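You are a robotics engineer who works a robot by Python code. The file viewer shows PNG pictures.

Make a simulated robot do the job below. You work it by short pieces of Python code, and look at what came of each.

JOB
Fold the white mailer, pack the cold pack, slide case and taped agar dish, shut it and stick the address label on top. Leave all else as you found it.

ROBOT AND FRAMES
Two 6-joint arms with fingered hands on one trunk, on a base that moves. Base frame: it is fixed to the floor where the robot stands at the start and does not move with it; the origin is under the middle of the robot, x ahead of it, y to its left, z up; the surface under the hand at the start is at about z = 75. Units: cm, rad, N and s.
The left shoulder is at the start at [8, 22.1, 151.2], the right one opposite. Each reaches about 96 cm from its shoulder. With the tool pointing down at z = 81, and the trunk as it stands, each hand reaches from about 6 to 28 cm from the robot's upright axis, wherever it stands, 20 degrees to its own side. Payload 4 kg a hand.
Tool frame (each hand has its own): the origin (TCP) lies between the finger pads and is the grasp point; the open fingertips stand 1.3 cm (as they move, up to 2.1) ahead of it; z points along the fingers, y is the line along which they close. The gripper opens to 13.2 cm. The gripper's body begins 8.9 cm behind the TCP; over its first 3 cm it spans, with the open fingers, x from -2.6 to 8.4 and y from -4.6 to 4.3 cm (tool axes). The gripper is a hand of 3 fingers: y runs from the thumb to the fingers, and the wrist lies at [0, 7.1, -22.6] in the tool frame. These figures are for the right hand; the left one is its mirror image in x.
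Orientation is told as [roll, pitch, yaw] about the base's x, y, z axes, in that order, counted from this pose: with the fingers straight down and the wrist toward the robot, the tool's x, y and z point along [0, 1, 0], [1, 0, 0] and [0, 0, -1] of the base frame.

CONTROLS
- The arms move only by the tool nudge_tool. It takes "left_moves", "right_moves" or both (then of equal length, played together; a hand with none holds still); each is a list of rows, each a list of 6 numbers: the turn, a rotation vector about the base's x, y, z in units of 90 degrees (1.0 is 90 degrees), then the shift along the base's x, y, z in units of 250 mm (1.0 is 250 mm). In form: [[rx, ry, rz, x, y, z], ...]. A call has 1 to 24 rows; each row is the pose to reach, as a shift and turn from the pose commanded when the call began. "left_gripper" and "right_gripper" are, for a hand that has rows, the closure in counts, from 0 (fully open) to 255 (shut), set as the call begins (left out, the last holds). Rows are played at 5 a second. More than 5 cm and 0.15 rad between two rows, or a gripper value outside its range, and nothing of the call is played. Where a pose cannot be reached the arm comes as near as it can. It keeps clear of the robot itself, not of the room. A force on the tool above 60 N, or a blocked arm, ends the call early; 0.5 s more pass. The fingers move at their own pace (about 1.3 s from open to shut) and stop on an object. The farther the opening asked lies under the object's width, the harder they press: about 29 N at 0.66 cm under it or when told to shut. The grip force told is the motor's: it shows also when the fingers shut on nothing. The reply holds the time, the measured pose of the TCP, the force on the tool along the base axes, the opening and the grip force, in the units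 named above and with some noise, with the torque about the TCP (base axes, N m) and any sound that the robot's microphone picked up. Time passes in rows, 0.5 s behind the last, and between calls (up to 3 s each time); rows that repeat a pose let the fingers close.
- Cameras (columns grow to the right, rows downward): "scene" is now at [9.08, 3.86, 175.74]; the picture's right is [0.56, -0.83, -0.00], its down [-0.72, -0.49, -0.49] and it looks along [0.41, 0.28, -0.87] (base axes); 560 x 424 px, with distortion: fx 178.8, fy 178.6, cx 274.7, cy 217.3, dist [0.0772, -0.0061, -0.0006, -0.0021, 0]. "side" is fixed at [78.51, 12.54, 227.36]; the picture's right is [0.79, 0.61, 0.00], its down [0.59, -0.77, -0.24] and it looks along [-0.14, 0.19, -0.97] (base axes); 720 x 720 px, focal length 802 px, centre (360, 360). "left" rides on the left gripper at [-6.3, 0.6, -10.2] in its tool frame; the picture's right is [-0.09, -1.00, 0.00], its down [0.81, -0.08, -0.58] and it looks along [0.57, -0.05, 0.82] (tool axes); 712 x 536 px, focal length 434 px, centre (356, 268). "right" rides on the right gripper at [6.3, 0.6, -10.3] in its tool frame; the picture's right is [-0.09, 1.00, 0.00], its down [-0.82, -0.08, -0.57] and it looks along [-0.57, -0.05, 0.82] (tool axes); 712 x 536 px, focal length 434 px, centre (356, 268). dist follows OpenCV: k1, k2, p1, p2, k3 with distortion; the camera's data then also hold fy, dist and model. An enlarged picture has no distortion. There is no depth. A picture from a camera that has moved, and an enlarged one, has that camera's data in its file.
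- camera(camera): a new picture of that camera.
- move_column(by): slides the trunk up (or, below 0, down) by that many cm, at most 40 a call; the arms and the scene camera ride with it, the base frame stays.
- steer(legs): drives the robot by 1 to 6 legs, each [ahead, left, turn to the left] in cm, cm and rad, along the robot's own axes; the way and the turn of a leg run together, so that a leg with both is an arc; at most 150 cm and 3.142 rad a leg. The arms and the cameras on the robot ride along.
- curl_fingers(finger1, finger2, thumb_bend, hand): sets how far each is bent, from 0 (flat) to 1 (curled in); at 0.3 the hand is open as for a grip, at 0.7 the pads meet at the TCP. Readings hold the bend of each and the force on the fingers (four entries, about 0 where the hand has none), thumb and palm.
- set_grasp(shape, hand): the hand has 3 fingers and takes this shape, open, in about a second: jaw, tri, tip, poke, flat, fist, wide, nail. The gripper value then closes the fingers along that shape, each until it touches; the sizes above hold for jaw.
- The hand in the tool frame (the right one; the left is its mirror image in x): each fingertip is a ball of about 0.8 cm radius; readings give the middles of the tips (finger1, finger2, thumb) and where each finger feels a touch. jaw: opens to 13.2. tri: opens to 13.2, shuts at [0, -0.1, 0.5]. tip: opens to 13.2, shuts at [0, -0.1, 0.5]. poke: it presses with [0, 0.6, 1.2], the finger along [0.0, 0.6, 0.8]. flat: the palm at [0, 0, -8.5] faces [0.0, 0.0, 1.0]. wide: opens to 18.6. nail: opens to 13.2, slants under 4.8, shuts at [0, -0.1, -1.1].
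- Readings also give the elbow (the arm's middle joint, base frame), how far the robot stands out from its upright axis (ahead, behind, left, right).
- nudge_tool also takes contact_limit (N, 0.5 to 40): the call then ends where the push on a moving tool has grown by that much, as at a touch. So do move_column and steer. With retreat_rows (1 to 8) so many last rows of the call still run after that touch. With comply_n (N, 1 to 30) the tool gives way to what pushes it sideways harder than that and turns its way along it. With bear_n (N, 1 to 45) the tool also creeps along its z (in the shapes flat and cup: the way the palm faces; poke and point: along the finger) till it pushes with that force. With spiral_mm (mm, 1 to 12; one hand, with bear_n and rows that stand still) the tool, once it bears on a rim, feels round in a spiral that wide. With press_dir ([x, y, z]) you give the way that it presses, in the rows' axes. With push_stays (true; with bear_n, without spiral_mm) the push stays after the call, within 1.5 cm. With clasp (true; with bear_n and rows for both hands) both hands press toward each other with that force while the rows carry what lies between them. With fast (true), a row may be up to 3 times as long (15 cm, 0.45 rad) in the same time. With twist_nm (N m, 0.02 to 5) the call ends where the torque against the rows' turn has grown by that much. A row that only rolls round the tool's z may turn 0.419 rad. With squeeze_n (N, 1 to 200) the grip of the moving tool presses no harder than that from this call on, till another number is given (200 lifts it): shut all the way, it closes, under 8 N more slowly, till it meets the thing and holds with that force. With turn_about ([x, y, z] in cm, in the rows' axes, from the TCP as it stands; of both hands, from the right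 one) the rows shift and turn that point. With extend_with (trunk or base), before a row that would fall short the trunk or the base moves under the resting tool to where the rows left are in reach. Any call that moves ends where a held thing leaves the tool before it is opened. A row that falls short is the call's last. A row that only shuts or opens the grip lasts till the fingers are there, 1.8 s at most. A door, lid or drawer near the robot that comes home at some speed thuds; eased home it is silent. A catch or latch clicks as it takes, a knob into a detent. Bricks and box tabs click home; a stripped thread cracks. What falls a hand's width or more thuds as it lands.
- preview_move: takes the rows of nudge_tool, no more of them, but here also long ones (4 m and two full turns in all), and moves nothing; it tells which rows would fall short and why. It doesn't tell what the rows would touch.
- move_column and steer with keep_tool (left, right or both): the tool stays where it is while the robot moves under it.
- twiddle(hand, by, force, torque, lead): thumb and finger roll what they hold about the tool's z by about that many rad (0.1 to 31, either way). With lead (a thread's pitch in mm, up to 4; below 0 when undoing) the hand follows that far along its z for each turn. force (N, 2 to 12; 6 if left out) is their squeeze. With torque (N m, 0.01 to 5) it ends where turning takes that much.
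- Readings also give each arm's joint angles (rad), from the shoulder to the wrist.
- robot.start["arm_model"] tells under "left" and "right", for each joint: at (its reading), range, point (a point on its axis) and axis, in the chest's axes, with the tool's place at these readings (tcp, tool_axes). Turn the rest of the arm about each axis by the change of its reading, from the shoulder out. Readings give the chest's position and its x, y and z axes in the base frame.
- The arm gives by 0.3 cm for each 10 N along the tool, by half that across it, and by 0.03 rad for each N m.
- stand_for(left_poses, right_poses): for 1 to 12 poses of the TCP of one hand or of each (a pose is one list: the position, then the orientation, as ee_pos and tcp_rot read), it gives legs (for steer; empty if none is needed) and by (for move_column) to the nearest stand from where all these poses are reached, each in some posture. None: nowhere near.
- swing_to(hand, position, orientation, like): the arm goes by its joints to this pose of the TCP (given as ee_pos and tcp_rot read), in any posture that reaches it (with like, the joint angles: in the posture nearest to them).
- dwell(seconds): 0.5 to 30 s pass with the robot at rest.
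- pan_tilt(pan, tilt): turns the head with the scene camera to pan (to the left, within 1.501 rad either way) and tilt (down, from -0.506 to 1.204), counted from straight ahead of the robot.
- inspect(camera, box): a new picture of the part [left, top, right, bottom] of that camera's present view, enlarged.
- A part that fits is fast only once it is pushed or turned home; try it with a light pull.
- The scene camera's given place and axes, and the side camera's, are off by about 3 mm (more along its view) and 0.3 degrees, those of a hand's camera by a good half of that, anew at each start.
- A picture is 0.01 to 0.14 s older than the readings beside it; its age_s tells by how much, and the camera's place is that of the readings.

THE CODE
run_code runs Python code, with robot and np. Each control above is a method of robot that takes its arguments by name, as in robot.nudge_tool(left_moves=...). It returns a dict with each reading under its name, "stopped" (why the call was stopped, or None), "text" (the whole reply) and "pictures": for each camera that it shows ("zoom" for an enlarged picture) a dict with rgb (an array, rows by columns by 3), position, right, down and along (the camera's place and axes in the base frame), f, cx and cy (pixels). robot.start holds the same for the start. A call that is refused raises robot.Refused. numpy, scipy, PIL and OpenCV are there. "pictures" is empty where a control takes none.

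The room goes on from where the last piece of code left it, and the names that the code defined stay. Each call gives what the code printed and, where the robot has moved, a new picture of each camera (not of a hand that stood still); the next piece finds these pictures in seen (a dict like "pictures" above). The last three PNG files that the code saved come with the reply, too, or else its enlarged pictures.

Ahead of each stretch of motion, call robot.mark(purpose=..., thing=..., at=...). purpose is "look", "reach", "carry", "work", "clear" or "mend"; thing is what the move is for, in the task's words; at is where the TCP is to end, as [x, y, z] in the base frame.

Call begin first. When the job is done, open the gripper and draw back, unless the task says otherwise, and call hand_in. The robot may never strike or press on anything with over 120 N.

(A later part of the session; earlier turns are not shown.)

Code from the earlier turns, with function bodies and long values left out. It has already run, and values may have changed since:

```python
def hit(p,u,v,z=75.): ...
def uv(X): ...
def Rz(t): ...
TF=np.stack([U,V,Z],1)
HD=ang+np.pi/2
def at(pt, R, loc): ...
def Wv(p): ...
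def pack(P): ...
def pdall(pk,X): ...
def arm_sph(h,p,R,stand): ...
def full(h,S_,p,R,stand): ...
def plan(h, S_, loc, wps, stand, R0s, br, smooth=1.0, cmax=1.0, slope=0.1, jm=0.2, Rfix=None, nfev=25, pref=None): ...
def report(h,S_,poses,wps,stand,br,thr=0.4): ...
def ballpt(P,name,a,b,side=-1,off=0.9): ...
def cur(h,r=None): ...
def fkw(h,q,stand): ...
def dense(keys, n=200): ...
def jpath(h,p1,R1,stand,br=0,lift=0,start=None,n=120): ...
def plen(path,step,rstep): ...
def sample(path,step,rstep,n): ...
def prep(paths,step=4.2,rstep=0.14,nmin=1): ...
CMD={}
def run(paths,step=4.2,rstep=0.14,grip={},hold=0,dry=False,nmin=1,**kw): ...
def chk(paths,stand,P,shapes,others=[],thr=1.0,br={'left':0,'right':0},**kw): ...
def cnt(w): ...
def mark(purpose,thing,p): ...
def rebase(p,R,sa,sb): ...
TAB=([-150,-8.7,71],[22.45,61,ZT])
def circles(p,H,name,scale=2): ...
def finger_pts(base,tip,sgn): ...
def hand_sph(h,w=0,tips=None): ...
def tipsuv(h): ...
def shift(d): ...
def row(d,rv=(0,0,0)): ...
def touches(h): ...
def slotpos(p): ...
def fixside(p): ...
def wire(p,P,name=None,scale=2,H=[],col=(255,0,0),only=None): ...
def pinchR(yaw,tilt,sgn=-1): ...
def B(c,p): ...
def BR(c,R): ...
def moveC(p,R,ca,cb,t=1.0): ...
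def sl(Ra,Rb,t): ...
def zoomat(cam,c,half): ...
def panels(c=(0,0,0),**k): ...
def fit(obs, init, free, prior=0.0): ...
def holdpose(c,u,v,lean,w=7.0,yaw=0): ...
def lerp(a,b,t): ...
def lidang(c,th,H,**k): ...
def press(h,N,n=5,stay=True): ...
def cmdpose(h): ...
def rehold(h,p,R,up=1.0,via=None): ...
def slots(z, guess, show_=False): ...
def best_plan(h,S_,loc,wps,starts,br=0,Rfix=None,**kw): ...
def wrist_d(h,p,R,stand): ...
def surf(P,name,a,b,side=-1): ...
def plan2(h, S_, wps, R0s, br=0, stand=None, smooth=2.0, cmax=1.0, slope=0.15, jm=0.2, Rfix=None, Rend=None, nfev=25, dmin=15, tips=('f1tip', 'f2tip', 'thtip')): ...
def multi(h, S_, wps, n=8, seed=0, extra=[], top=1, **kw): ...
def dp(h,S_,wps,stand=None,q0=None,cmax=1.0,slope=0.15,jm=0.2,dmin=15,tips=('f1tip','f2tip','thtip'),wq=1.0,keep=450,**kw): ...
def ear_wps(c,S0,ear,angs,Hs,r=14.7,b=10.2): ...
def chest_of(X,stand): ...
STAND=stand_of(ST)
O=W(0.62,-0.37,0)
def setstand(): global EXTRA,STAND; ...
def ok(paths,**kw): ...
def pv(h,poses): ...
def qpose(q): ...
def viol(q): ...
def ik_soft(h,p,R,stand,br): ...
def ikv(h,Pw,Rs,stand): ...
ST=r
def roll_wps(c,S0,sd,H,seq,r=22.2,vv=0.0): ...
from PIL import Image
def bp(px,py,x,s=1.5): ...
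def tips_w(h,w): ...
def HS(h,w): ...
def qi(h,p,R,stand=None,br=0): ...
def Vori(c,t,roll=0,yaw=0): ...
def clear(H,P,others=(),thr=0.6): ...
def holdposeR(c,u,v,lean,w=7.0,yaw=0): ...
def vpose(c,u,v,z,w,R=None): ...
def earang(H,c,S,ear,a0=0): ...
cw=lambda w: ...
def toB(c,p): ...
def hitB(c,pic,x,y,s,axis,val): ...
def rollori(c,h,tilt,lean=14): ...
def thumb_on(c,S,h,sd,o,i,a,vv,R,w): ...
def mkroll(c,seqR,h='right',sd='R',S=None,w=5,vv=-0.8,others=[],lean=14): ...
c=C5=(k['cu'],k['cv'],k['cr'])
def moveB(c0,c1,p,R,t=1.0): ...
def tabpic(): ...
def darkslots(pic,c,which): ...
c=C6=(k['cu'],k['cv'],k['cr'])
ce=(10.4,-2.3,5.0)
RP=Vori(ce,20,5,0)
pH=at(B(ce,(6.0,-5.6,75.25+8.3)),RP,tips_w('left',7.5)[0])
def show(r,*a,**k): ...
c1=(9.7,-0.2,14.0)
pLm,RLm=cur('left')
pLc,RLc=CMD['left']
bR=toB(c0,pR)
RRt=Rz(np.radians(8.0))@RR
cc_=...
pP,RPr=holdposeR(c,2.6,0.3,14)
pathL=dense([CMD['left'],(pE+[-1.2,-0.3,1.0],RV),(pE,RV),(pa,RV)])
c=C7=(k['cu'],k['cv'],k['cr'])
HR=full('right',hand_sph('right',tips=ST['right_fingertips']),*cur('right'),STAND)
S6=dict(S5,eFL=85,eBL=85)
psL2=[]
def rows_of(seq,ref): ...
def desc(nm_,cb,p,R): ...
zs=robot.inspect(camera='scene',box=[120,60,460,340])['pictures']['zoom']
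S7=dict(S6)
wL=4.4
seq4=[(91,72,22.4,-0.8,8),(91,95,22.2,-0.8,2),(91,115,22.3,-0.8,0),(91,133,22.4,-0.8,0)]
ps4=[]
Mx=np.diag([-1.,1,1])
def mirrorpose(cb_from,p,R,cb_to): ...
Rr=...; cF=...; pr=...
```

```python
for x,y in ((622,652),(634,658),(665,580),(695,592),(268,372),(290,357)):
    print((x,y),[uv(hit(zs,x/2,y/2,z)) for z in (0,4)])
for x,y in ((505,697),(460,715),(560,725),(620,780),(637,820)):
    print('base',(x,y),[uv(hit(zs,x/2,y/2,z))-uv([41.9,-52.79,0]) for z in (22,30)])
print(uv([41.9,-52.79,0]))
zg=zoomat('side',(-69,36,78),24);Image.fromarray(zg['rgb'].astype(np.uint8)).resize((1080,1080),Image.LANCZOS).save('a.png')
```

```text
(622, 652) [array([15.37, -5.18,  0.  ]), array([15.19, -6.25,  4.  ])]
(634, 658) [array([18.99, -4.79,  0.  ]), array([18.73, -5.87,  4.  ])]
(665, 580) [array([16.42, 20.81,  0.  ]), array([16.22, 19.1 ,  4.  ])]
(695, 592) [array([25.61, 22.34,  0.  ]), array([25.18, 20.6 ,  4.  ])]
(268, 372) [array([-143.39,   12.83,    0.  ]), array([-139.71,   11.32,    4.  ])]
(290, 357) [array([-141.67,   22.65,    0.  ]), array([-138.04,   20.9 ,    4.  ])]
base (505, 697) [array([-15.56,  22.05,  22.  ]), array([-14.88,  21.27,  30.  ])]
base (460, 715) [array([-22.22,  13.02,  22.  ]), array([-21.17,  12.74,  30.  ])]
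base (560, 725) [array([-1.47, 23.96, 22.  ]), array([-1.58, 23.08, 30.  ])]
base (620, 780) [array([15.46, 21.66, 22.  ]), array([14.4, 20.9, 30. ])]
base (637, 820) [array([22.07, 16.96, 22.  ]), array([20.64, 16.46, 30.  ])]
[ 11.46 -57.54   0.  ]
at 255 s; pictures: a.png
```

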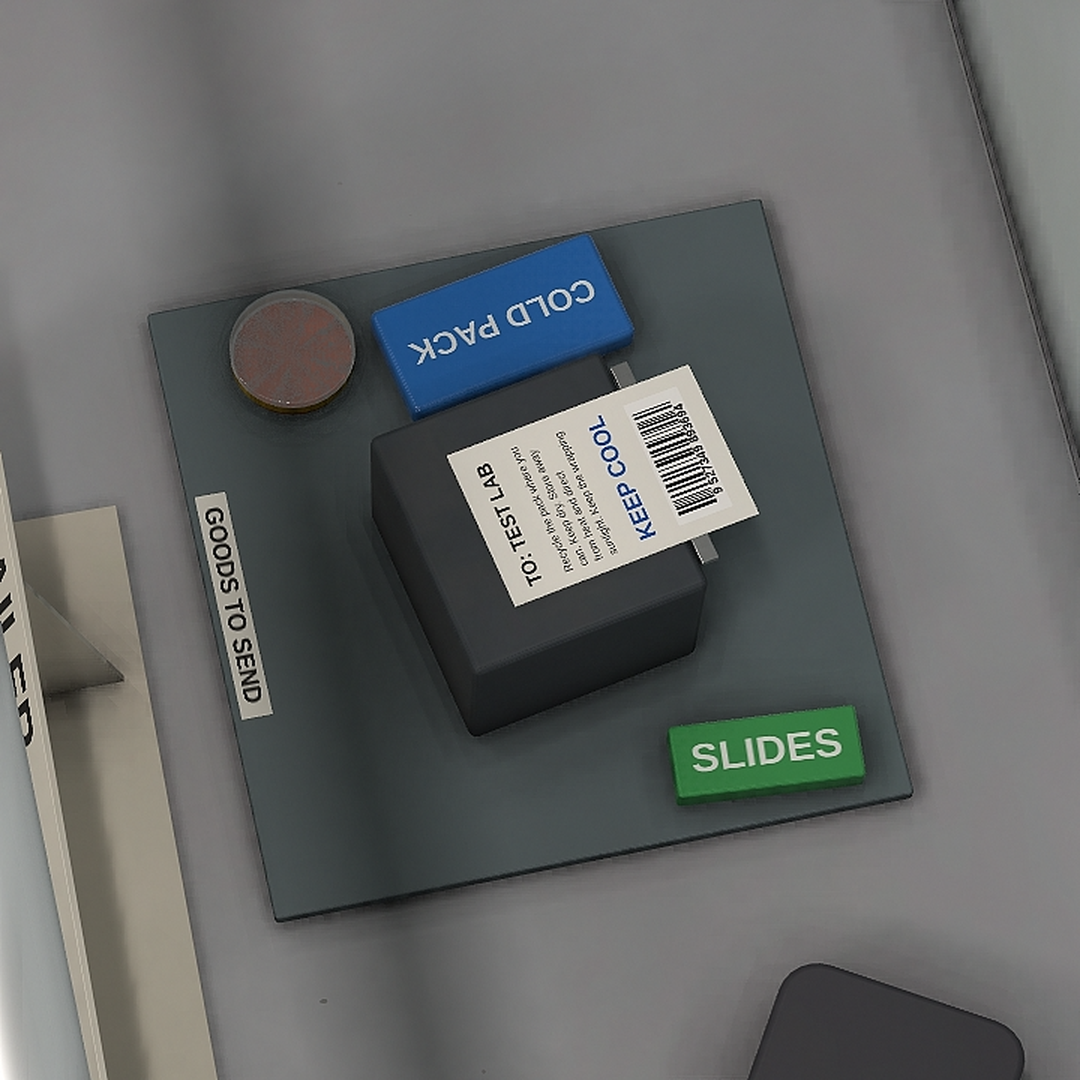

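```python
pth=dense([CMD['left'],ps4[0]])
mark('work','left inner wall of the mailer',ps4[0][0])
r=run({'left':pth},step=1.0,grip={'left':cw(wL)})
touches('left')
cF=(7,2,2)
pr,Rr=mirrorpose(C6,pLc,RLc,cF)
pRh=B(cF,(-2.0,-2.5,75.25+14.0))
pR0,RR0=cmdpose('right')
print(pR0,qi('right',pRh,Rr))
keysR=[(pR0,RR0),(pR0+np.array([0.3,-0.8,3.0]),RR0),(pR0+np.array([0.8,-3.2,8.5]),sl(RR0,Rr,0.12)),(np.array([10.5,-2.6,89.0]),sl(RR0,Rr,0.5)),(pRh+np.array([2,0,0]),Rr)]
pathR=dense(keysR);pathL=dense([CMD['left']]+ps4[1:])
k=dict(S7);k['iL']=80
chk({'left':pathL,'right':pathR},STAND,panels(c,**k),{'left':HS('left',wL),'right':HS('right',7.3)},[],1.0)
print(ok({'left':pathL,'right':pathR}))
seq=run({'left':pathL,'right':pathR},dry=True)
for a,b in zip(seq['left'],seq['right']): print(toB(c,a[0]),toB(c,b[0]))
z1=zoomat('scene',(3,-2,81),15);Image.fromarray(z1['rgb'].astype(np.uint8)).save('a.png')
```

```text
t 256.3 stopped: None | base [41.9, -52.79, 0.839] chest [41.92, -53.17, 140.11]
  left uvz [-0.47 -3.98 84.47] z [ 0.09  0.31 -0.95] y [-0.98 -0.14 -0.14] F [-0.64 -0.02  1.8 ] w 4.84 g 0.1 ff [0.1, 0.1, 0.0, 0.1, 1.5, 0.0]
  right uvz [11.74  1.36 76.9 ] z [-0.04  0.24 -0.97] y [0.96 0.27 0.03] F [ 2.37 -3.37 26.2 ] w 7.0 g 0.1 ff [0.0, 12.8, 0.1, 0.0, 13.9, 0.1]
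  >> left joints allow a turn about the tool's z of: [1.047, -1.047]
   touch left [ 0.51 -4.    1.49] rel [ 0.5  -0.23  0.95] 1.1 at [ 3.68 -3.42 83.49]
[11.68  1.45 76.22] q [-0.21  0.12  1.35  1.34 -0.59  2.99] m 0.01 D 61 wd 42
n 18 margin {'left': 0.67, 'right': 0.03} maxdq {'left': 0.02, 'right': 0.15} {'l:thtip-iL': (-0.8, 7), 'r:cam-lid': (0.1, 0), 'r:f1-eBR': (0.9, 0), 'r:f2-eBR': (0.9, 0), 'r:f2-oR': (0.7, 0), 'r:f1-sR': (0.5, 0), 'r:f2-sR': (0.1, 0), 'r:f1-iR': (0.5, 0), 'r:f2-iR': (0.1, 0), 'r:th-iL': (0.3, 0), 'l:th-other': (-0.4, 2), 'r:th-other': (-0.4, 2), 'l:th-iL': (-0.9, 13), 'l:f2tip-oL': (0.4, 9), 'l:f2tip-sL': (0.4, 9), 'r:thtip-other': (0.7, 5), 'l:f2tip-iL': (0.8, 8), 'l:f1tip-oL': (0.4, 11), 'l:f1tip-sL': (0.4, 11), 'l:f1tip-iL': (0.8, 10), 'l:f2tip-eFL': (0.7, 12), 'l:f2-oL': (0.7, 12), 'l:f2-sL': (0.7, 12), 'l:f1-oL': (0.7, 13), 'l:f1-sL': (0.7, 13), 'l:f1tip-eBL': (0.9, 14), 'r:f1tip-other': (-0.1, 17), 'r:f2tip-other': (-0.2, 17), 'l:palm-other': (-0.2, 17), 'r:th-lid': (0.8, 17), 'r:f2-other': (0.4, 17), 'r:f1-other': (0.8, 17)}
True
rows 18
every row is in reach
left fingertips at the last pose, as now bent (base frame): [[65.9, -2.1, 79.9], [64.7, -4.0, 79.3], [71.1, -6.4, 79.6]]
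right fingertips at the last pose, as now bent (base frame): [[72.9, -9.8, 87.0], [72.2, -9.5, 89.3], [78.5, -3.4, 88.9]]
[-9.54 -0.8   9.16] [3.41 1.57 3.12]
[-9.48 -0.82  9.11] [3.49 0.16 6.63]
[-9.42 -0.83  9.03] [ 3.48 -1.07  9.21]
[-9.37 -0.85  8.91] [ 3.37 -1.35 10.44]
[-9.32 -0.86  8.75] [ 3.12 -1.52 11.46]
[-9.27 -0.87  8.58] [ 2.76 -1.63 12.32]
[-9.23 -0.88  8.38] [ 2.35 -1.67 12.98]
[-9.2  -0.89  8.17] [ 1.92 -1.67 13.45]
[-9.16 -0.9   7.94] [ 1.51 -1.63 13.71]
[-9.14 -0.9   7.69] [ 1.15 -1.55 13.79]
[-9.11 -0.9   7.31] [ 0.8  -1.4  13.84]
[-9.08 -0.9   6.92] [ 0.44 -1.19 13.88]
[-9.07 -0.9   6.53] [ 0.08 -0.92 13.92]
[-9.07 -0.9   6.14] [-0.28 -0.59 13.95]
[-9.13 -0.9   5.76] [-0.64 -0.19 13.98]
[-9.24 -0.9   5.38] [-1.01  0.25 13.99]
[-9.39 -0.9   5.03] [-1.38  0.75 14.  ]
[-9.48 -0.9   4.83] [-1.59  1.04 14.  ]
at 256 s; pictures: scene, left, side, a.png
```

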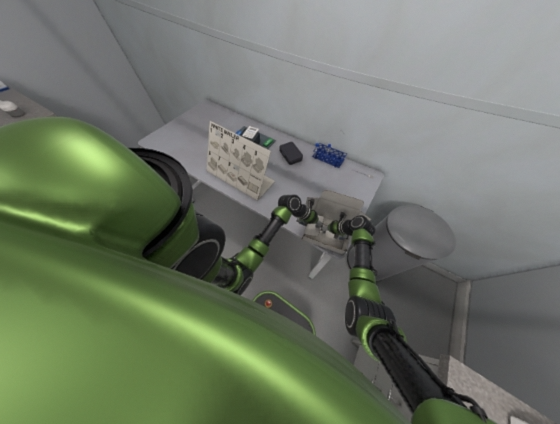

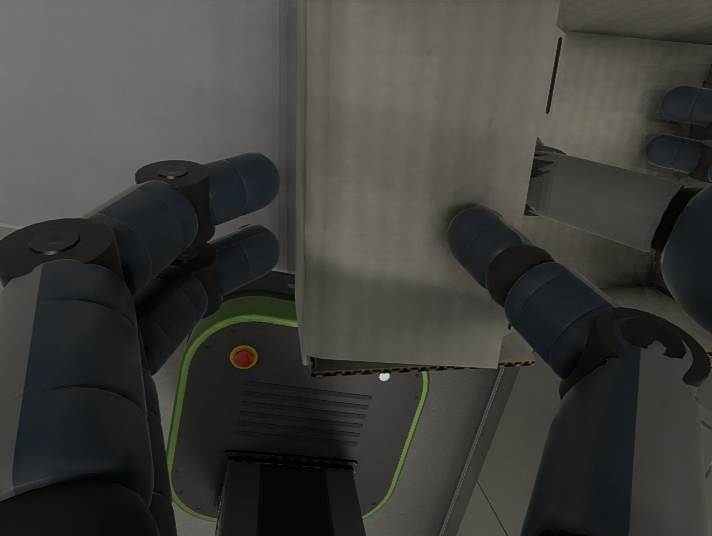

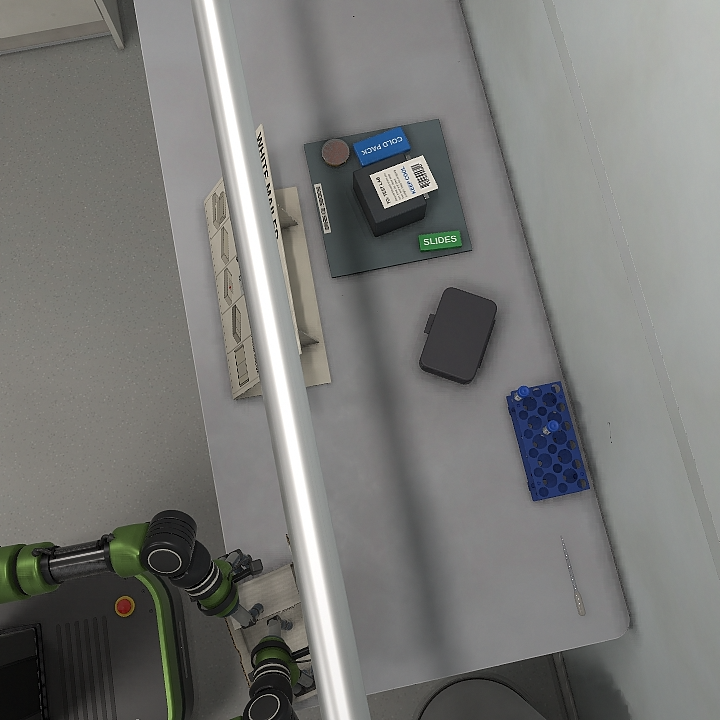

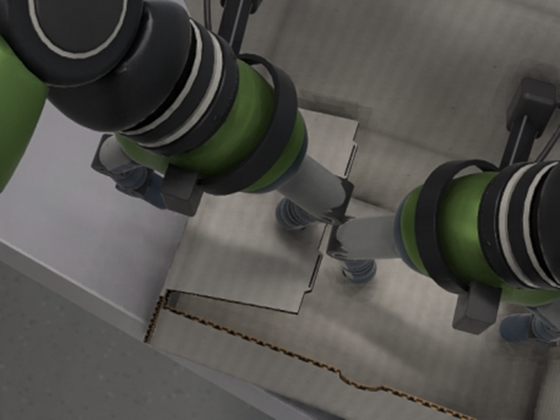

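```python
Rh=sl(RR0,Rr,0.8);pRh=np.array([11.5,-2.5,88.8])
keysR=[(pR0,RR0),(pR0+np.array([0.6,-0.3,3.0]),RR0),(pR0+np.array([1.3,-0.9,6.5]),sl(RR0,Rr,0.03)),(pR0+np.array([2.6,-2.4,10.0]),sl(RR0,Rr,0.2)),(np.array([13.6,-2.4,88.3]),sl(RR0,Rr,0.5)),(pRh,Rh)]
pathR=dense(keysR)
k=dict(S7);k['iL']=80
chk({'left':pathL,'right':pathR},STAND,panels(c,**k),{'left':HS('left',wL),'right':HS('right',7.3)},[],1.0,step=2.5)
print(ok({'left':pathL,'right':pathR}))
```

```text
n 16 margin {'left': 0.67, 'right': 0.37} maxdq {'left': 0.02, 'right': 0.11} {'l:thtip-iL': (-0.8, 5), 'r:f2tip-base': (0.8, 0), 'r:thtip-base': (0.8, 0), 'r:cam-lid': (-0.4, 0), 'r:f2-eFR': (0.9, 0), 'r:f1-eBR': (0.5, 0), 'r:f2-eBR': (0.4, 0), 'r:f1-oR': (0.7, 0), 'r:f2-oR': (0.2, 0), 'r:f1-sR': (0.1, 0), 'r:f2-sR': (-0.3, 0), 'r:f1-iR': (0.1, 0), 'r:f2-iR': (-0.3, 0), 'r:th-iL': (0.8, 0), 'r:f1tip-iR': (0.6, 2), 'r:f2tip-iR': (0.4, 2), 'l:th-iL': (-1.0, 11), 'l:th-other': (0.6, 2), 'r:cam-tuck': (0.4, 2), 'r:f1tip-sR': (0.6, 2), 'r:f2tip-sR': (0.5, 2), 'r:th-other': (0.6, 2), 'l:f2tip-oL': (0.4, 6), 'l:f2tip-sL': (0.4, 6), 'l:f2tip-iL': (0.8, 6), 'l:f1tip-oL': (0.4, 8), 'l:f1tip-sL': (0.4, 8), 'l:f1tip-iL': (0.8, 7), 'l:f2tip-eFL': (0.7, 9), 'l:f2-oL': (0.7, 9), 'l:f2-sL': (0.7, 9), 'l:f1-oL': (0.7, 11), 'l:f1-sL': (0.7, 11), 'l:f1tip-eBL': (0.9, 12)}
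True
at 256 s; pictures: scene, side
```

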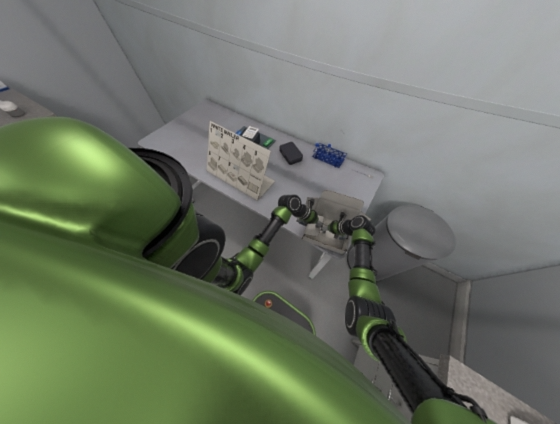

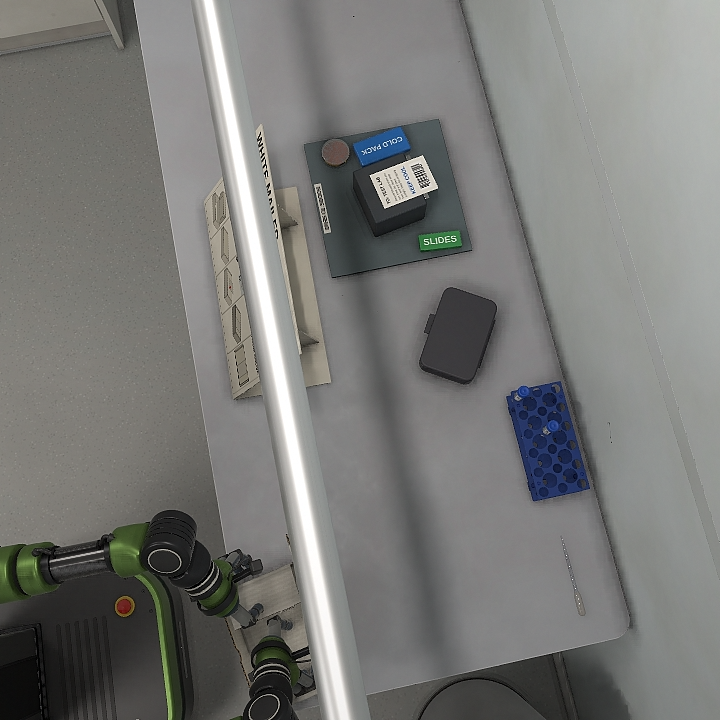

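```python
keysR=[(pR0,RR0),(pR0+np.array([0.15,-0.5,3.0]),RR0),(pR0+np.array([0.9,-1.2,6.5]),sl(RR0,Rr,0.03)),(pR0+np.array([2.4,-2.6,10.0]),sl(RR0,Rr,0.2)),(np.array([13.6,-2.4,88.3]),sl(RR0,Rr,0.5)),(pRh,Rh)]
pathR=dense(keysR)
mark('work','left inner wall of the mailer',ps4[-1][0])
r=run({'left':pathL,'right':pathR},step=2.5,grip={'right':cnt(7.3)})
touches('left')
z1=zoomat('scene',(3,-2,80),15);Image.fromarray(z1['rgb'].astype(np.uint8)).save('a.png')
z2=zoomat('side',(3,-2,79),13);Image.fromarray(z2['rgb'].astype(np.uint8)).save('b.png')
```

```text
t 260.4 stopped: None | base [41.9, -52.79, 0.839] chest [42.1, -52.85, 139.92]
  left uvz [-0.25 -3.98 80.07] z [-0.04  0.24 -0.97] y [-0.98 -0.19 -0.01] F [0.6  0.38 2.8 ] w 4.41 g 0.1 ff [0.0, 0.0, 0.0, 0.0, 2.7, 0.0]
  right uvz [11.72 -2.7  88.17] z [-0.84 -0.1  -0.54] y [ 0.29 -0.91 -0.29] F [-0.25 -0.48 -0.5 ] w 7.39 g 0.1 ff [0.0, 0.0, 0.1, 0.0, 0.1, 0.1]
  >> left joints allow a turn about the tool's z of: [1.222, -1.047]
  >> right joints allow a turn about the tool's z of: [0.175, -1.745]
   touch left [ 0.09 -2.58  0.91] rel [0.1  0.54 0.64] 0.84 at [ 2.26 -3.36 79.18]
at 260 s; pictures: scene, right, left, side, a.png, b.png
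```

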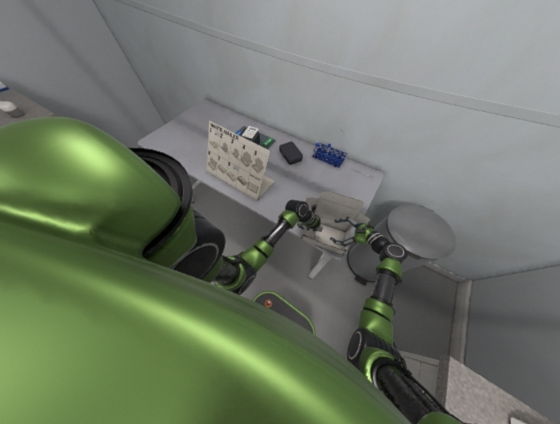

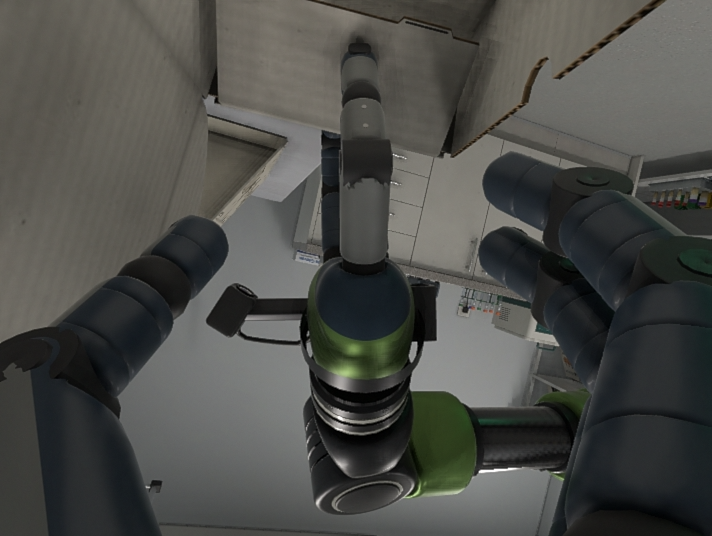

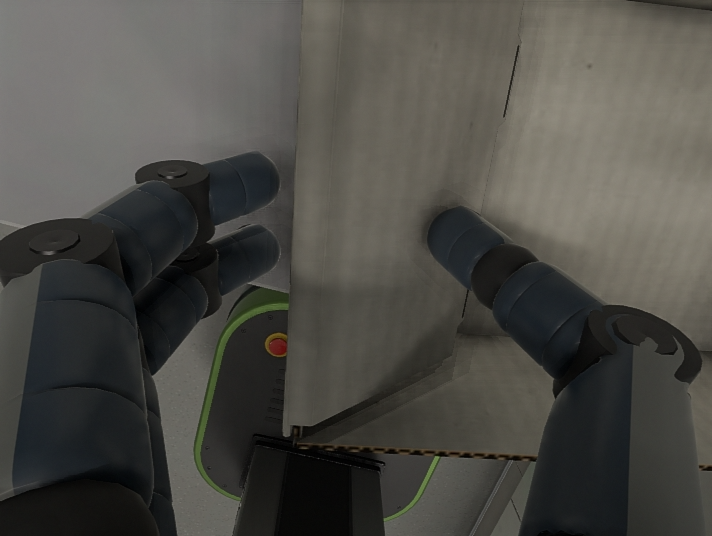

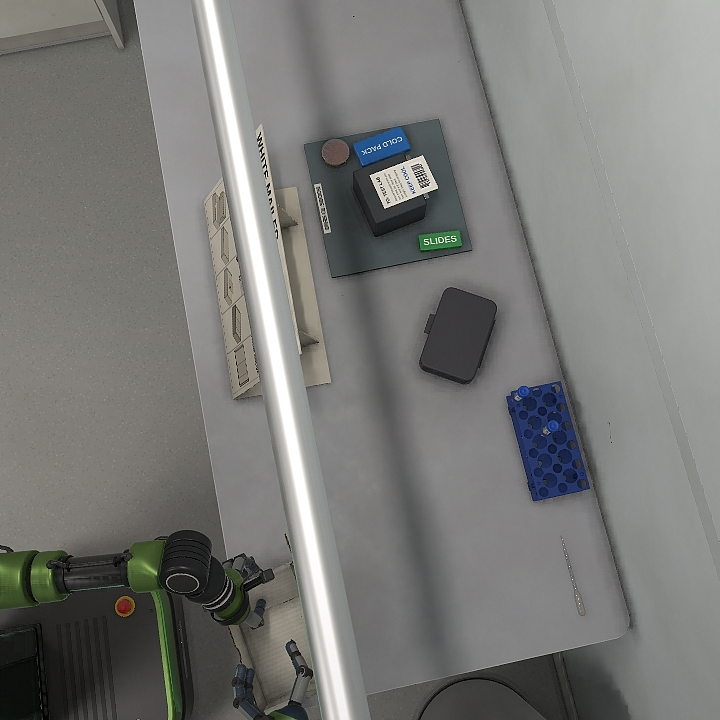

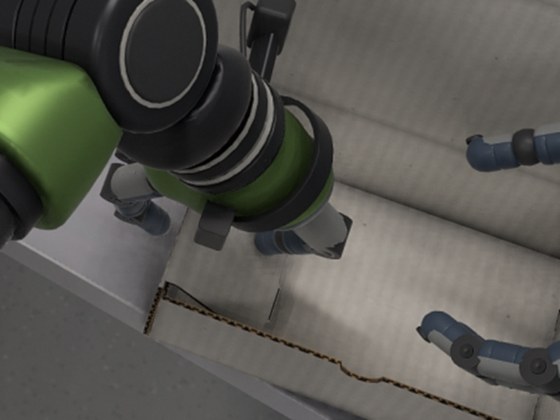

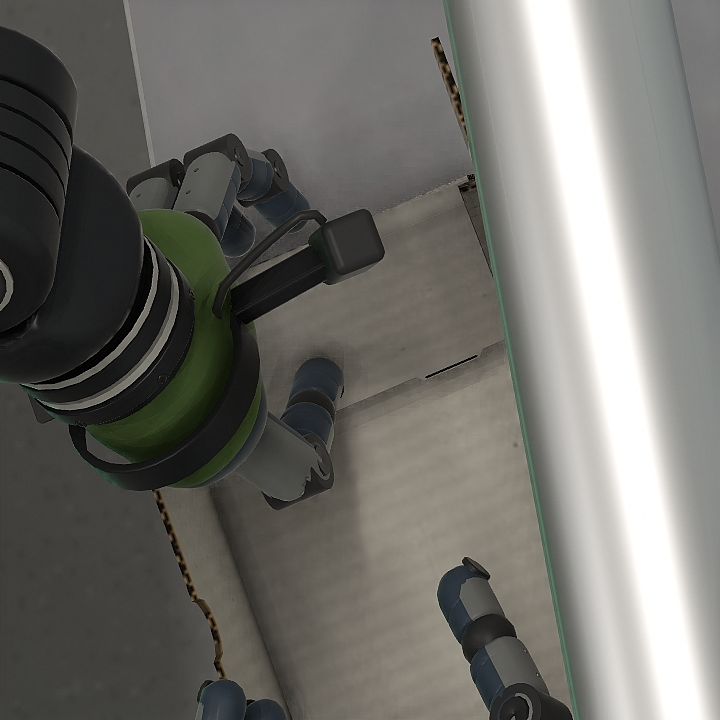

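```python
Rp=rollori(c,'left',0,14);pp=B(c,(-10.5,-0.8,75.25+2.9))
pth=dense([CMD['left'],(pp,Rp)])
mark('work','left inner wall of the mailer',pp)
r=run({'left':pth},step=0.45,grip={'left':255},squeeze_n=20,hold=6)
touches('left');print([toB(c,t) for t in tipsuv('left')])
z1=zoomat('scene',(3,-2,79),15);Image.fromarray(z1['rgb'].astype(np.uint8)).save('a.png')
z2=zoomat('side',(3,-2,79),13);Image.fromarray(z2['rgb'].astype(np.uint8)).save('b.png')
zr=robot.camera(camera='right')['pictures']['right'];Image.fromarray(zr['rgb'].astype(np.uint8)).save('c.png')
```

```text
t 264.0 stopped: None | base [41.9, -52.79, 0.839] chest [42.09, -52.81, 139.91]
  left uvz [-1.37 -4.17 78.15] z [-0.04  0.24 -0.97] y [-0.98 -0.19 -0.  ] F [-1.14 -0.06 -0.4 ] w 1.31 g 20.2 ff [7.2, 7.4, 0.1, 0.1, 14.5, 0.0]
  right uvz [11.76 -2.69 88.22] z [-0.83 -0.09 -0.54] y [ 0.29 -0.91 -0.29] F [-0.95 -0.42  0.1 ] w 7.39 g 0.1 ff [0.1, 0.1, 0.0, 0.1, 0.0, 0.1]
  >> left joints allow a turn about the tool's z of: [1.396, -1.047]
   touch left [-1.14 -0.31  0.3 ] rel [ 0.03 -0.66  0.04] 0.66 at [-1.29 -2.95 78.13]
   touch left [ 1.15 -0.29  0.28] rel [-0.04 -0.59 -0.01] 0.59 at [-0.88 -5.14 77.6 ]
   touch left [ 0.02 -1.2   0.22] rel [0.01 0.57 0.03] 0.57 at [-0.2  -3.9  77.94]
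[array([-10.93,   0.33,   2.93]), array([-10.88,  -1.96,   2.33]), array([-8.81, -0.83,  2.72])]
at 264 s; pictures: scene, left, side, a.png, b.png, c.png
```

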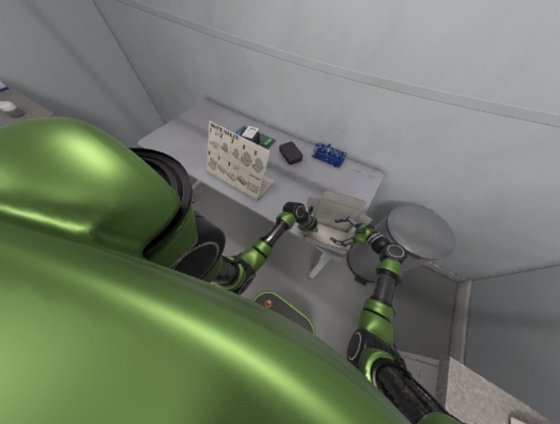

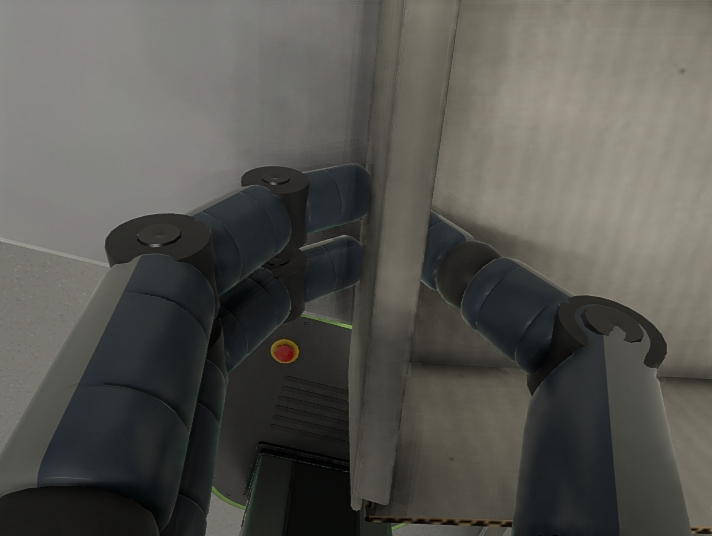

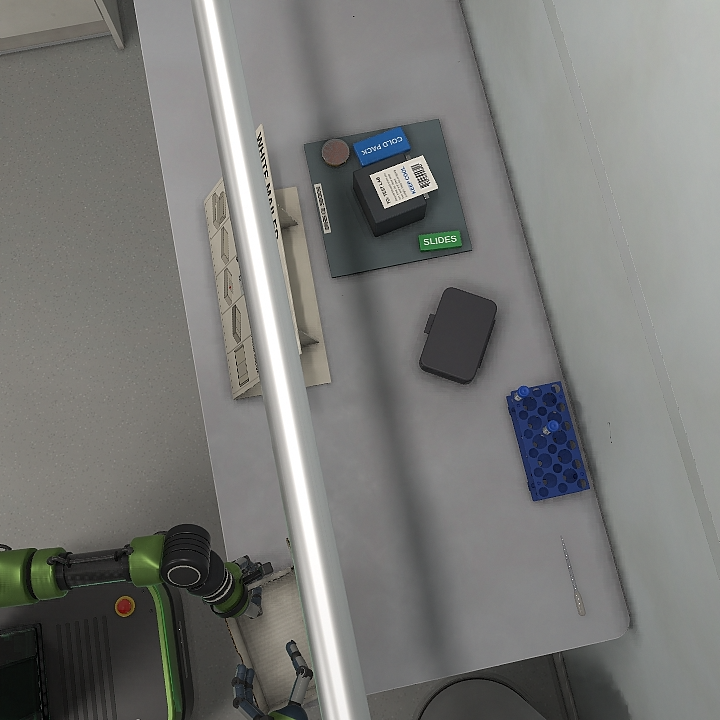

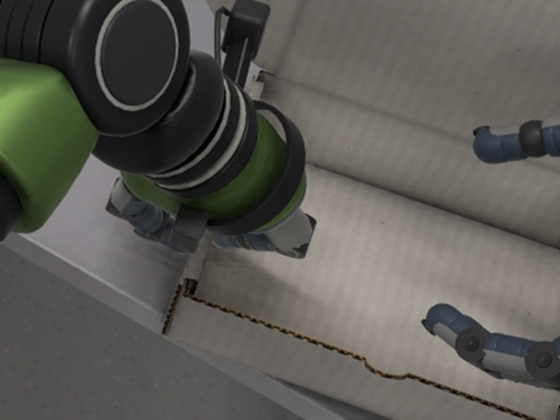

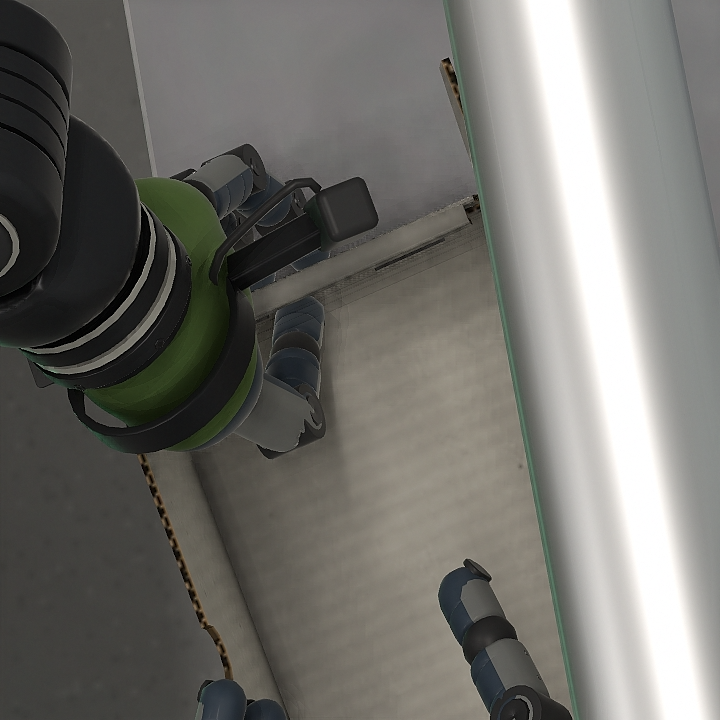

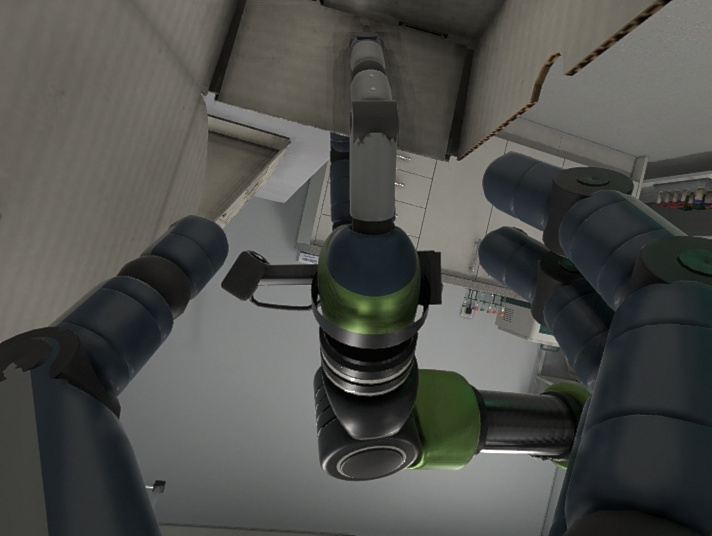

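```python
z3=robot.inspect(camera='right',box=[300,0,500,70])['pictures']['zoom'];a=np.clip(z3['rgb'].astype(float)*2.2,0,255).astype(np.uint8);Image.fromarray(a).resize((1424,int(1424*a.shape[0]/a.shape[1])),Image.LANCZOS).save('c.png')
init=dict(S7);init.update(cu=c[0]+0.7,cv=c[1],cr=c[2])
obs=[(z1,1,'oL',-10.85,-6.8,165,332),(z1,1,'front',-10.5,-13.1,186,291),(z1,1,'back',-10.5,13.1,264,71),(z1,1,'front',0,-12.35,384,377)]
k,P=fit(obs[:3],init,['cu','cv','cr'])
z1b=zoomat('scene',(9,-1,80),19)
wire(z1b,P,'a.png',2,only=['base','oL','oR','front','back','iL','dL','lid','dR','tuck'])
wire(zr,P,'b.png',1.5,only=['base','oL','front','back','iL'])
```

```text
{'front': 86.83, 'back': 86.61, 'lid': 0.0, 'eFR': 90.0, 'eBR': 90.0, 'oR': 90.0, 'iR': 180.0, 'eFL': 90.0, 'eBL': 90.0, 'dR': 10.0, 'oL': 90.0, 'iL': 180.0, 'cu': 9.57, 'cv': -1.04, 'cr': 10.74} res [0.02 0.05 0.03]
at 264 s; pictures: c.png, a.png, b.png
```

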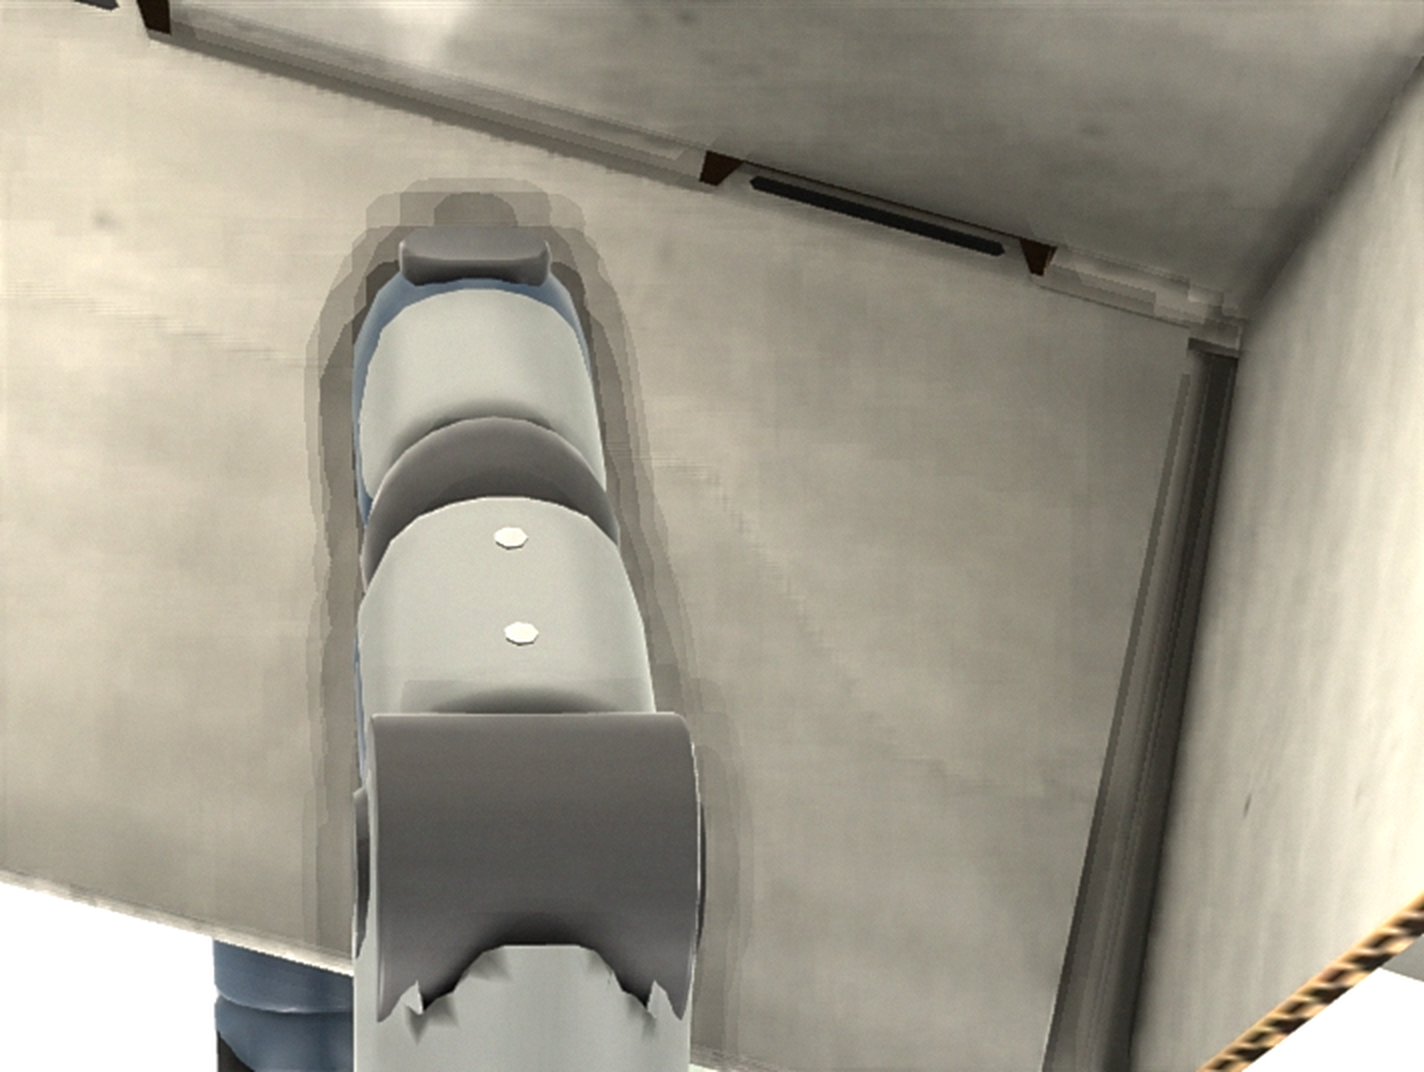

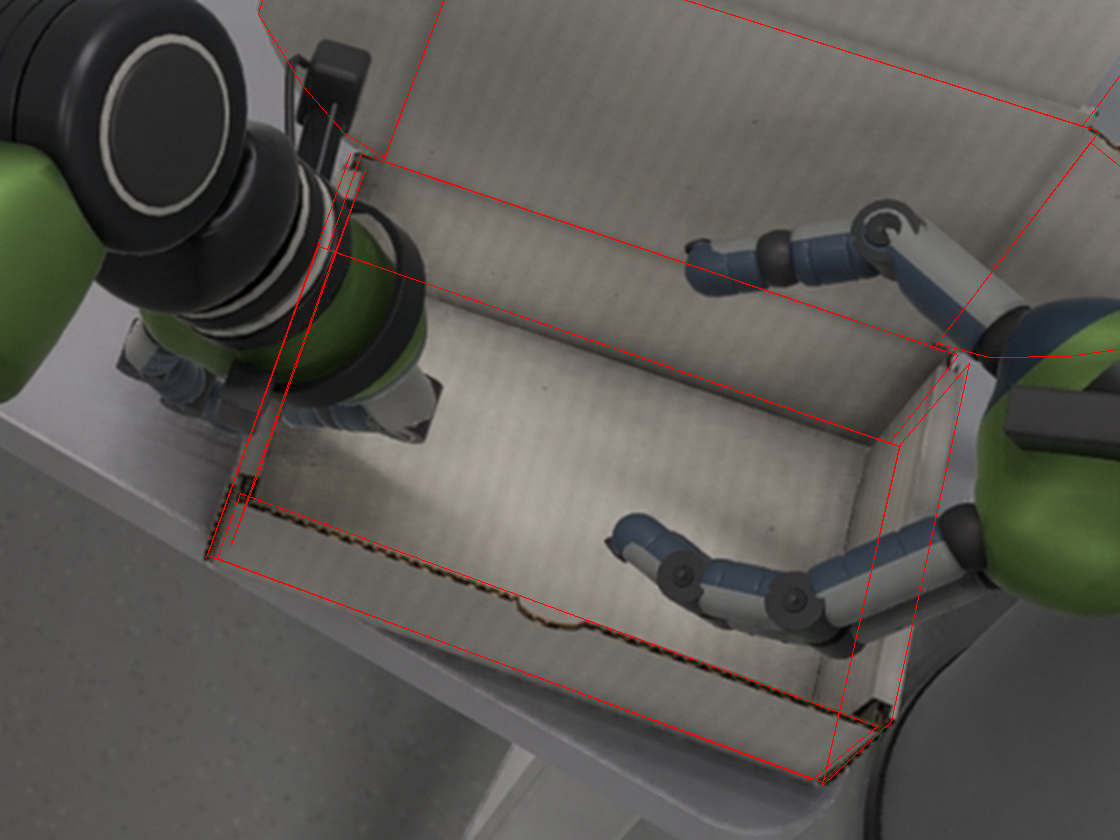

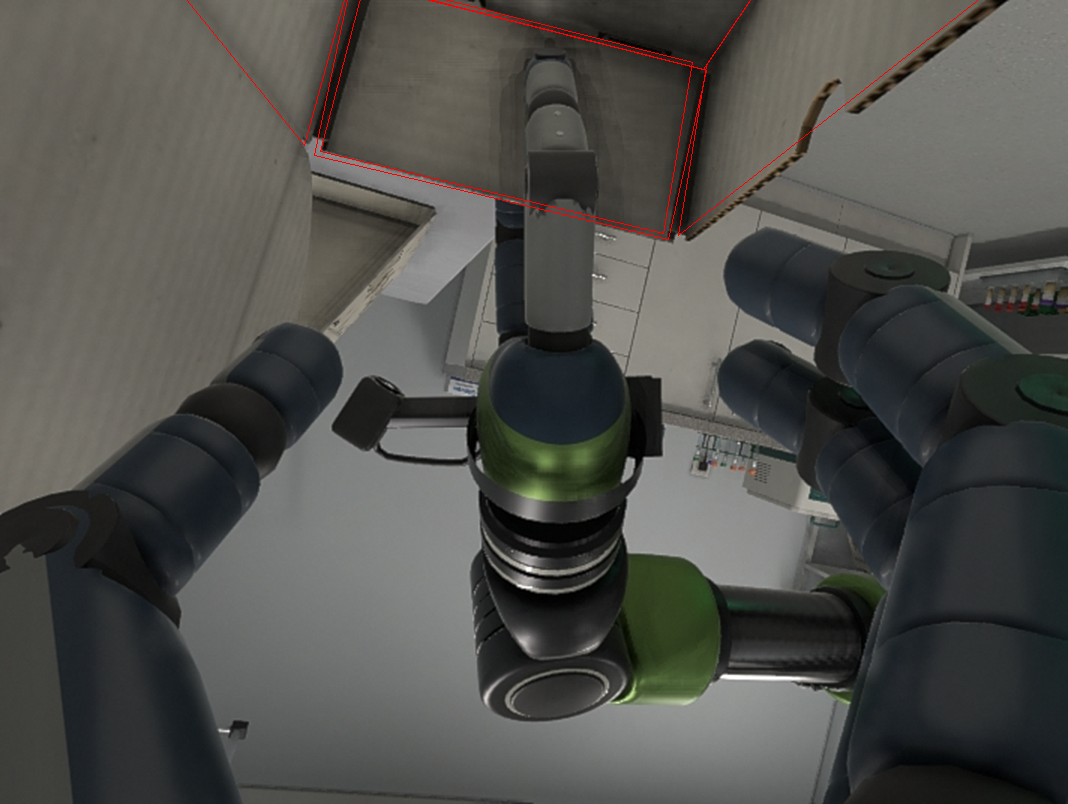

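```python
C8=(k['cu'],k['cv'],k['cr']);cF=(7.5,2.0,2.0)
pL0,RL0=CMD['left'];pR0,RR0=CMD['right']
_,Rr=mirrorpose(C6,pLc,RLc,cF);f1=np.array(tips_w('right',7.35)[0])
pHov=at(B(cF,(-10.4,-5.5,75.25+8.5)),Rr,f1);print(toB(cF,pHov))
pathR=dense([(pR0,RR0),(B(cF,(-2.5,-1.9,75.25+12.3)),sl(RR0,Rr,0.7)),(B(cF,(-7.0,-1.2,75.25+10.8)),Rr),(pHov,Rr)])
seqR=sample(pathR,1.6,0.14,12)
tt=[0.04,0.14,0.3,0.5,0.7,0.86,0.96,1,1,1,1,1]
seqL=[moveB(C8,cF,pL0,RL0,t) for t in tt]
for t,a,b in zip(tt,seqL,seqR):
    cc=np.array(C8)+(np.array(cF)-np.array(C8))*t
    print(toB(cc,b[0]),qi('right',*b),clear(full('right',HS('right',7.35),*b,STAND),panels(cc,**S7),[full('left',HS('left',1.0),*a,STAND)],1.0))
```

```text
[-10.04  -1.11  10.13]
[ 1.16 -1.4  13.51] q [-0.07  0.15  1.38  1.32 -0.94  2.66] m 0.35 D 60 wd 44 {}
[ 0.28 -0.89 13.35] q [-0.1   0.16  1.35  1.34 -0.88  2.69] m 0.31 D 61 wd 44 {}
[-0.57 -0.72 13.11] q [-0.12  0.17  1.32  1.36 -0.82  2.72] m 0.28 D 61 wd 44 {}
[-1.41 -0.83 12.82] q [-0.15  0.17  1.29  1.38 -0.76  2.75] m 0.26 D 62 wd 44 {}
[-2.26 -1.08 12.52] q [-0.18  0.18  1.27  1.4  -0.7   2.77] m 0.23 D 62 wd 44 {}
[-3.2  -1.31 12.19] q [-0.21  0.18  1.24  1.42 -0.65  2.79] m 0.21 D 63 wd 44 {}
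[-4.24 -1.4  11.77] q [-0.24  0.19  1.21  1.45 -0.6   2.79] m 0.21 D 63 wd 44 {'f2tip-other': 0.5}
[-5.4  -1.35 11.31] q [-0.27  0.2   1.18  1.49 -0.55  2.78] m 0.22 D 64 wd 44 {'f1tip-other': 0.8, 'f2-other': 0.3, 'f2tip-other': -0.3}
[-6.68 -1.22 10.89] q [-0.3   0.21  1.14  1.53 -0.5   2.77] m 0.23 D 64 wd 44 {'f1-other': 0.7, 'f1tip-other': 0.3, 'f2-other': -0.6, 'f2tip-other': -1.0}
[-7.99 -1.17 10.55] q [-0.33  0.23  1.11  1.57 -0.46  2.75] m 0.26 D 65 wd 45 {'f1-other': 0.5, 'f1tip-other': 0.4, 'f2-other': -1.1, 'f2tip-other': -1.2}
[-9.31 -1.13 10.27] q [-0.36  0.24  1.08  1.61 -0.44  2.71] m 0.29 D 65 wd 45 {'f1-other': 0.8, 'f1tip-other': 0.9, 'f2-other': -1.0, 'f2tip-other': -0.9}
[-10.04  -1.11  10.13] q [-0.37  0.25  1.06  1.63 -0.42  2.69] m 0.31 D 66 wd 45 {'f1-other': 0.8, 'f2-other': -1.0, 'f2tip-other': -0.9}
at 264 s; pictures: none, as the robot has not moved
```

```python
HLp=full('left',HS('left',1.0),*seqL[-1],STAND);PF=panels(cF,**S7)
for roll in (0,-8,8):
  for yaw in (0,8,-8):
    for w_ in (7.35,8.5):
      R=Rz(np.radians(yaw))@Rr@Rz(np.radians(roll));f1=np.array(tips_w('right',w_)[0]);out={}
      for u_,v_,z_ in ((-5,-6.0,8.3),(-7.5,-5.9,8.1),(-10.4,-5.7,8.0)):
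        p=at(B(cF,(u_,v_,75.25+z_)),R,f1)
        for a,b in clear(full('right',HS('right',w_),p,R,STAND),PF,[HLp],0.5).items(): out[a]=min(out.get(a,9),b)
      print(roll,yaw,w_,qi('right',p,R)[-20:],toB(cF,p+TF.T@R@np.array(tips_w('right',w_)[2])),out)
```

```text
0 0 7.35 5] m 0.35 D 66 wd 45 [-10.09   3.28   9.86] {'cam-sR': 0.2, 'cam-iR': 0.2, 'f2-other': -0.5, 'f2tip-other': -0.4}
0 0 8.5 4] m 0.36 D 66 wd 46 [-10.01   4.42   9.95] {'cam-sR': 0.1, 'cam-iR': 0.1, 'f2-other': -0.6, 'f2tip-other': -0.4}
0 8 7.35 9] m 0.41 D 68 wd 48 [-11.35   3.24   9.86] {'f2-other': -0.6, 'f2tip-other': -0.3}
0 8 8.5 7] m 0.43 D 68 wd 48 [-11.42   4.38   9.95] {'f2-other': -0.8, 'f2tip-other': -0.3}
0 -8 7.35 8] m 0.32 D 64 wd 43 [-8.85  3.15  9.86] {'cam-front': 0.4, 'cam-eFR': 0.3, 'cam-sR': -0.1, 'cam-iR': -0.1, 'f2-other': -0.4, 'f2tip-other': -0.4}
0 -8 8.5 7] m 0.33 D 65 wd 43 [-8.6   4.27  9.95] {'cam-eFR': 0.2, 'cam-oR': 0.4, 'cam-sR': -0.2, 'cam-iR': -0.2, 'f2-other': -0.5, 'f2tip-other': -0.4}
-8 0 7.35 7] m 0.63 D 66 wd 45 [-10.55   2.97  11.01] {'f2-other': -0.2, 'f2tip-other': -0.1}
-8 0 8.5 7] m 0.64 D 66 wd 46 [-10.52   4.09  11.26] {'f2-other': -0.3, 'f2tip-other': -0.1}
-8 8 7.35 6] m 0.60 D 68 wd 48 [-11.75   2.86  11.01] {'f2-other': -0.3, 'f2tip-other': -0.1}
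-8 8 8.5 5] m 0.57 D 68 wd 48 [-11.88   3.98  11.26] {'f2-other': -0.5, 'f2tip-other': -0.1, 'th-other': 0.4}
-8 -8 7.35 9] m 0.72 D 64 wd 43 [-9.34  2.9  11.01] {'cam-sR': 0.2, 'cam-iR': 0.2, 'f2-other': -0.1, 'f2tip-other': -0.2}
-8 -8 8.5 9] m 0.71 D 65 wd 43 [-9.16  4.01 11.26] {'cam-sR': 0.2, 'cam-iR': 0.2, 'f2-other': -0.2, 'f2tip-other': -0.2}
8 0 7.35 8] m 0.02 D 66 wd 45 [-9.64  3.42  8.67] {'cam-eFR': 0.3, 'cam-sR': -0.0, 'cam-iR': -0.0, 'f2-other': -0.8, 'f2tip-other': -0.5}
8 0 8.5 6] m 0.05 D 66 wd 46 [-9.5   4.56  8.61] {'cam-eFR': 0.2, 'cam-sR': -0.1, 'cam-iR': -0.1, 'f2-other': -0.9, 'f2tip-other': -0.5}
8 8 7.35 5] m 0.16 D 68 wd 48 [-10.92   3.44   8.67] {'cam-sR': 0.4, 'cam-iR': 0.4, 'f2-other': -0.9, 'f2tip-other': -0.5}
8 8 8.5 2] m 0.18 D 68 wd 49 [-10.94   4.58   8.61] {'cam-sR': 0.4, 'cam-iR': 0.4, 'f2-other': -1.1, 'f2tip-other': -0.5, 'th-lid': 0.3}
8 -8 7.35 ] m -0.08 D 64 wd 43 [-8.38  3.23  8.67] {'cam-front': -0.5, 'cam-eFR': 0.1, 'cam-oR': 0.4, 'cam-sR': -0.2, 'cam-iR': -0.2, 'f2-other': -0.7, 'f2tip-other': -0.6}
8 -8 8.5 ] m -0.12 D 65 wd 43 [-8.08  4.33  8.61] {'cam-front': 0.0, 'cam-eFR': -0.0, 'cam-oR': 0.3, 'cam-sR': -0.3, 'cam-iR': -0.3, 'f2-other': -0.8, 'f2tip-other': -0.6}
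at 264 s; pictures: none, as the robot has not moved
```

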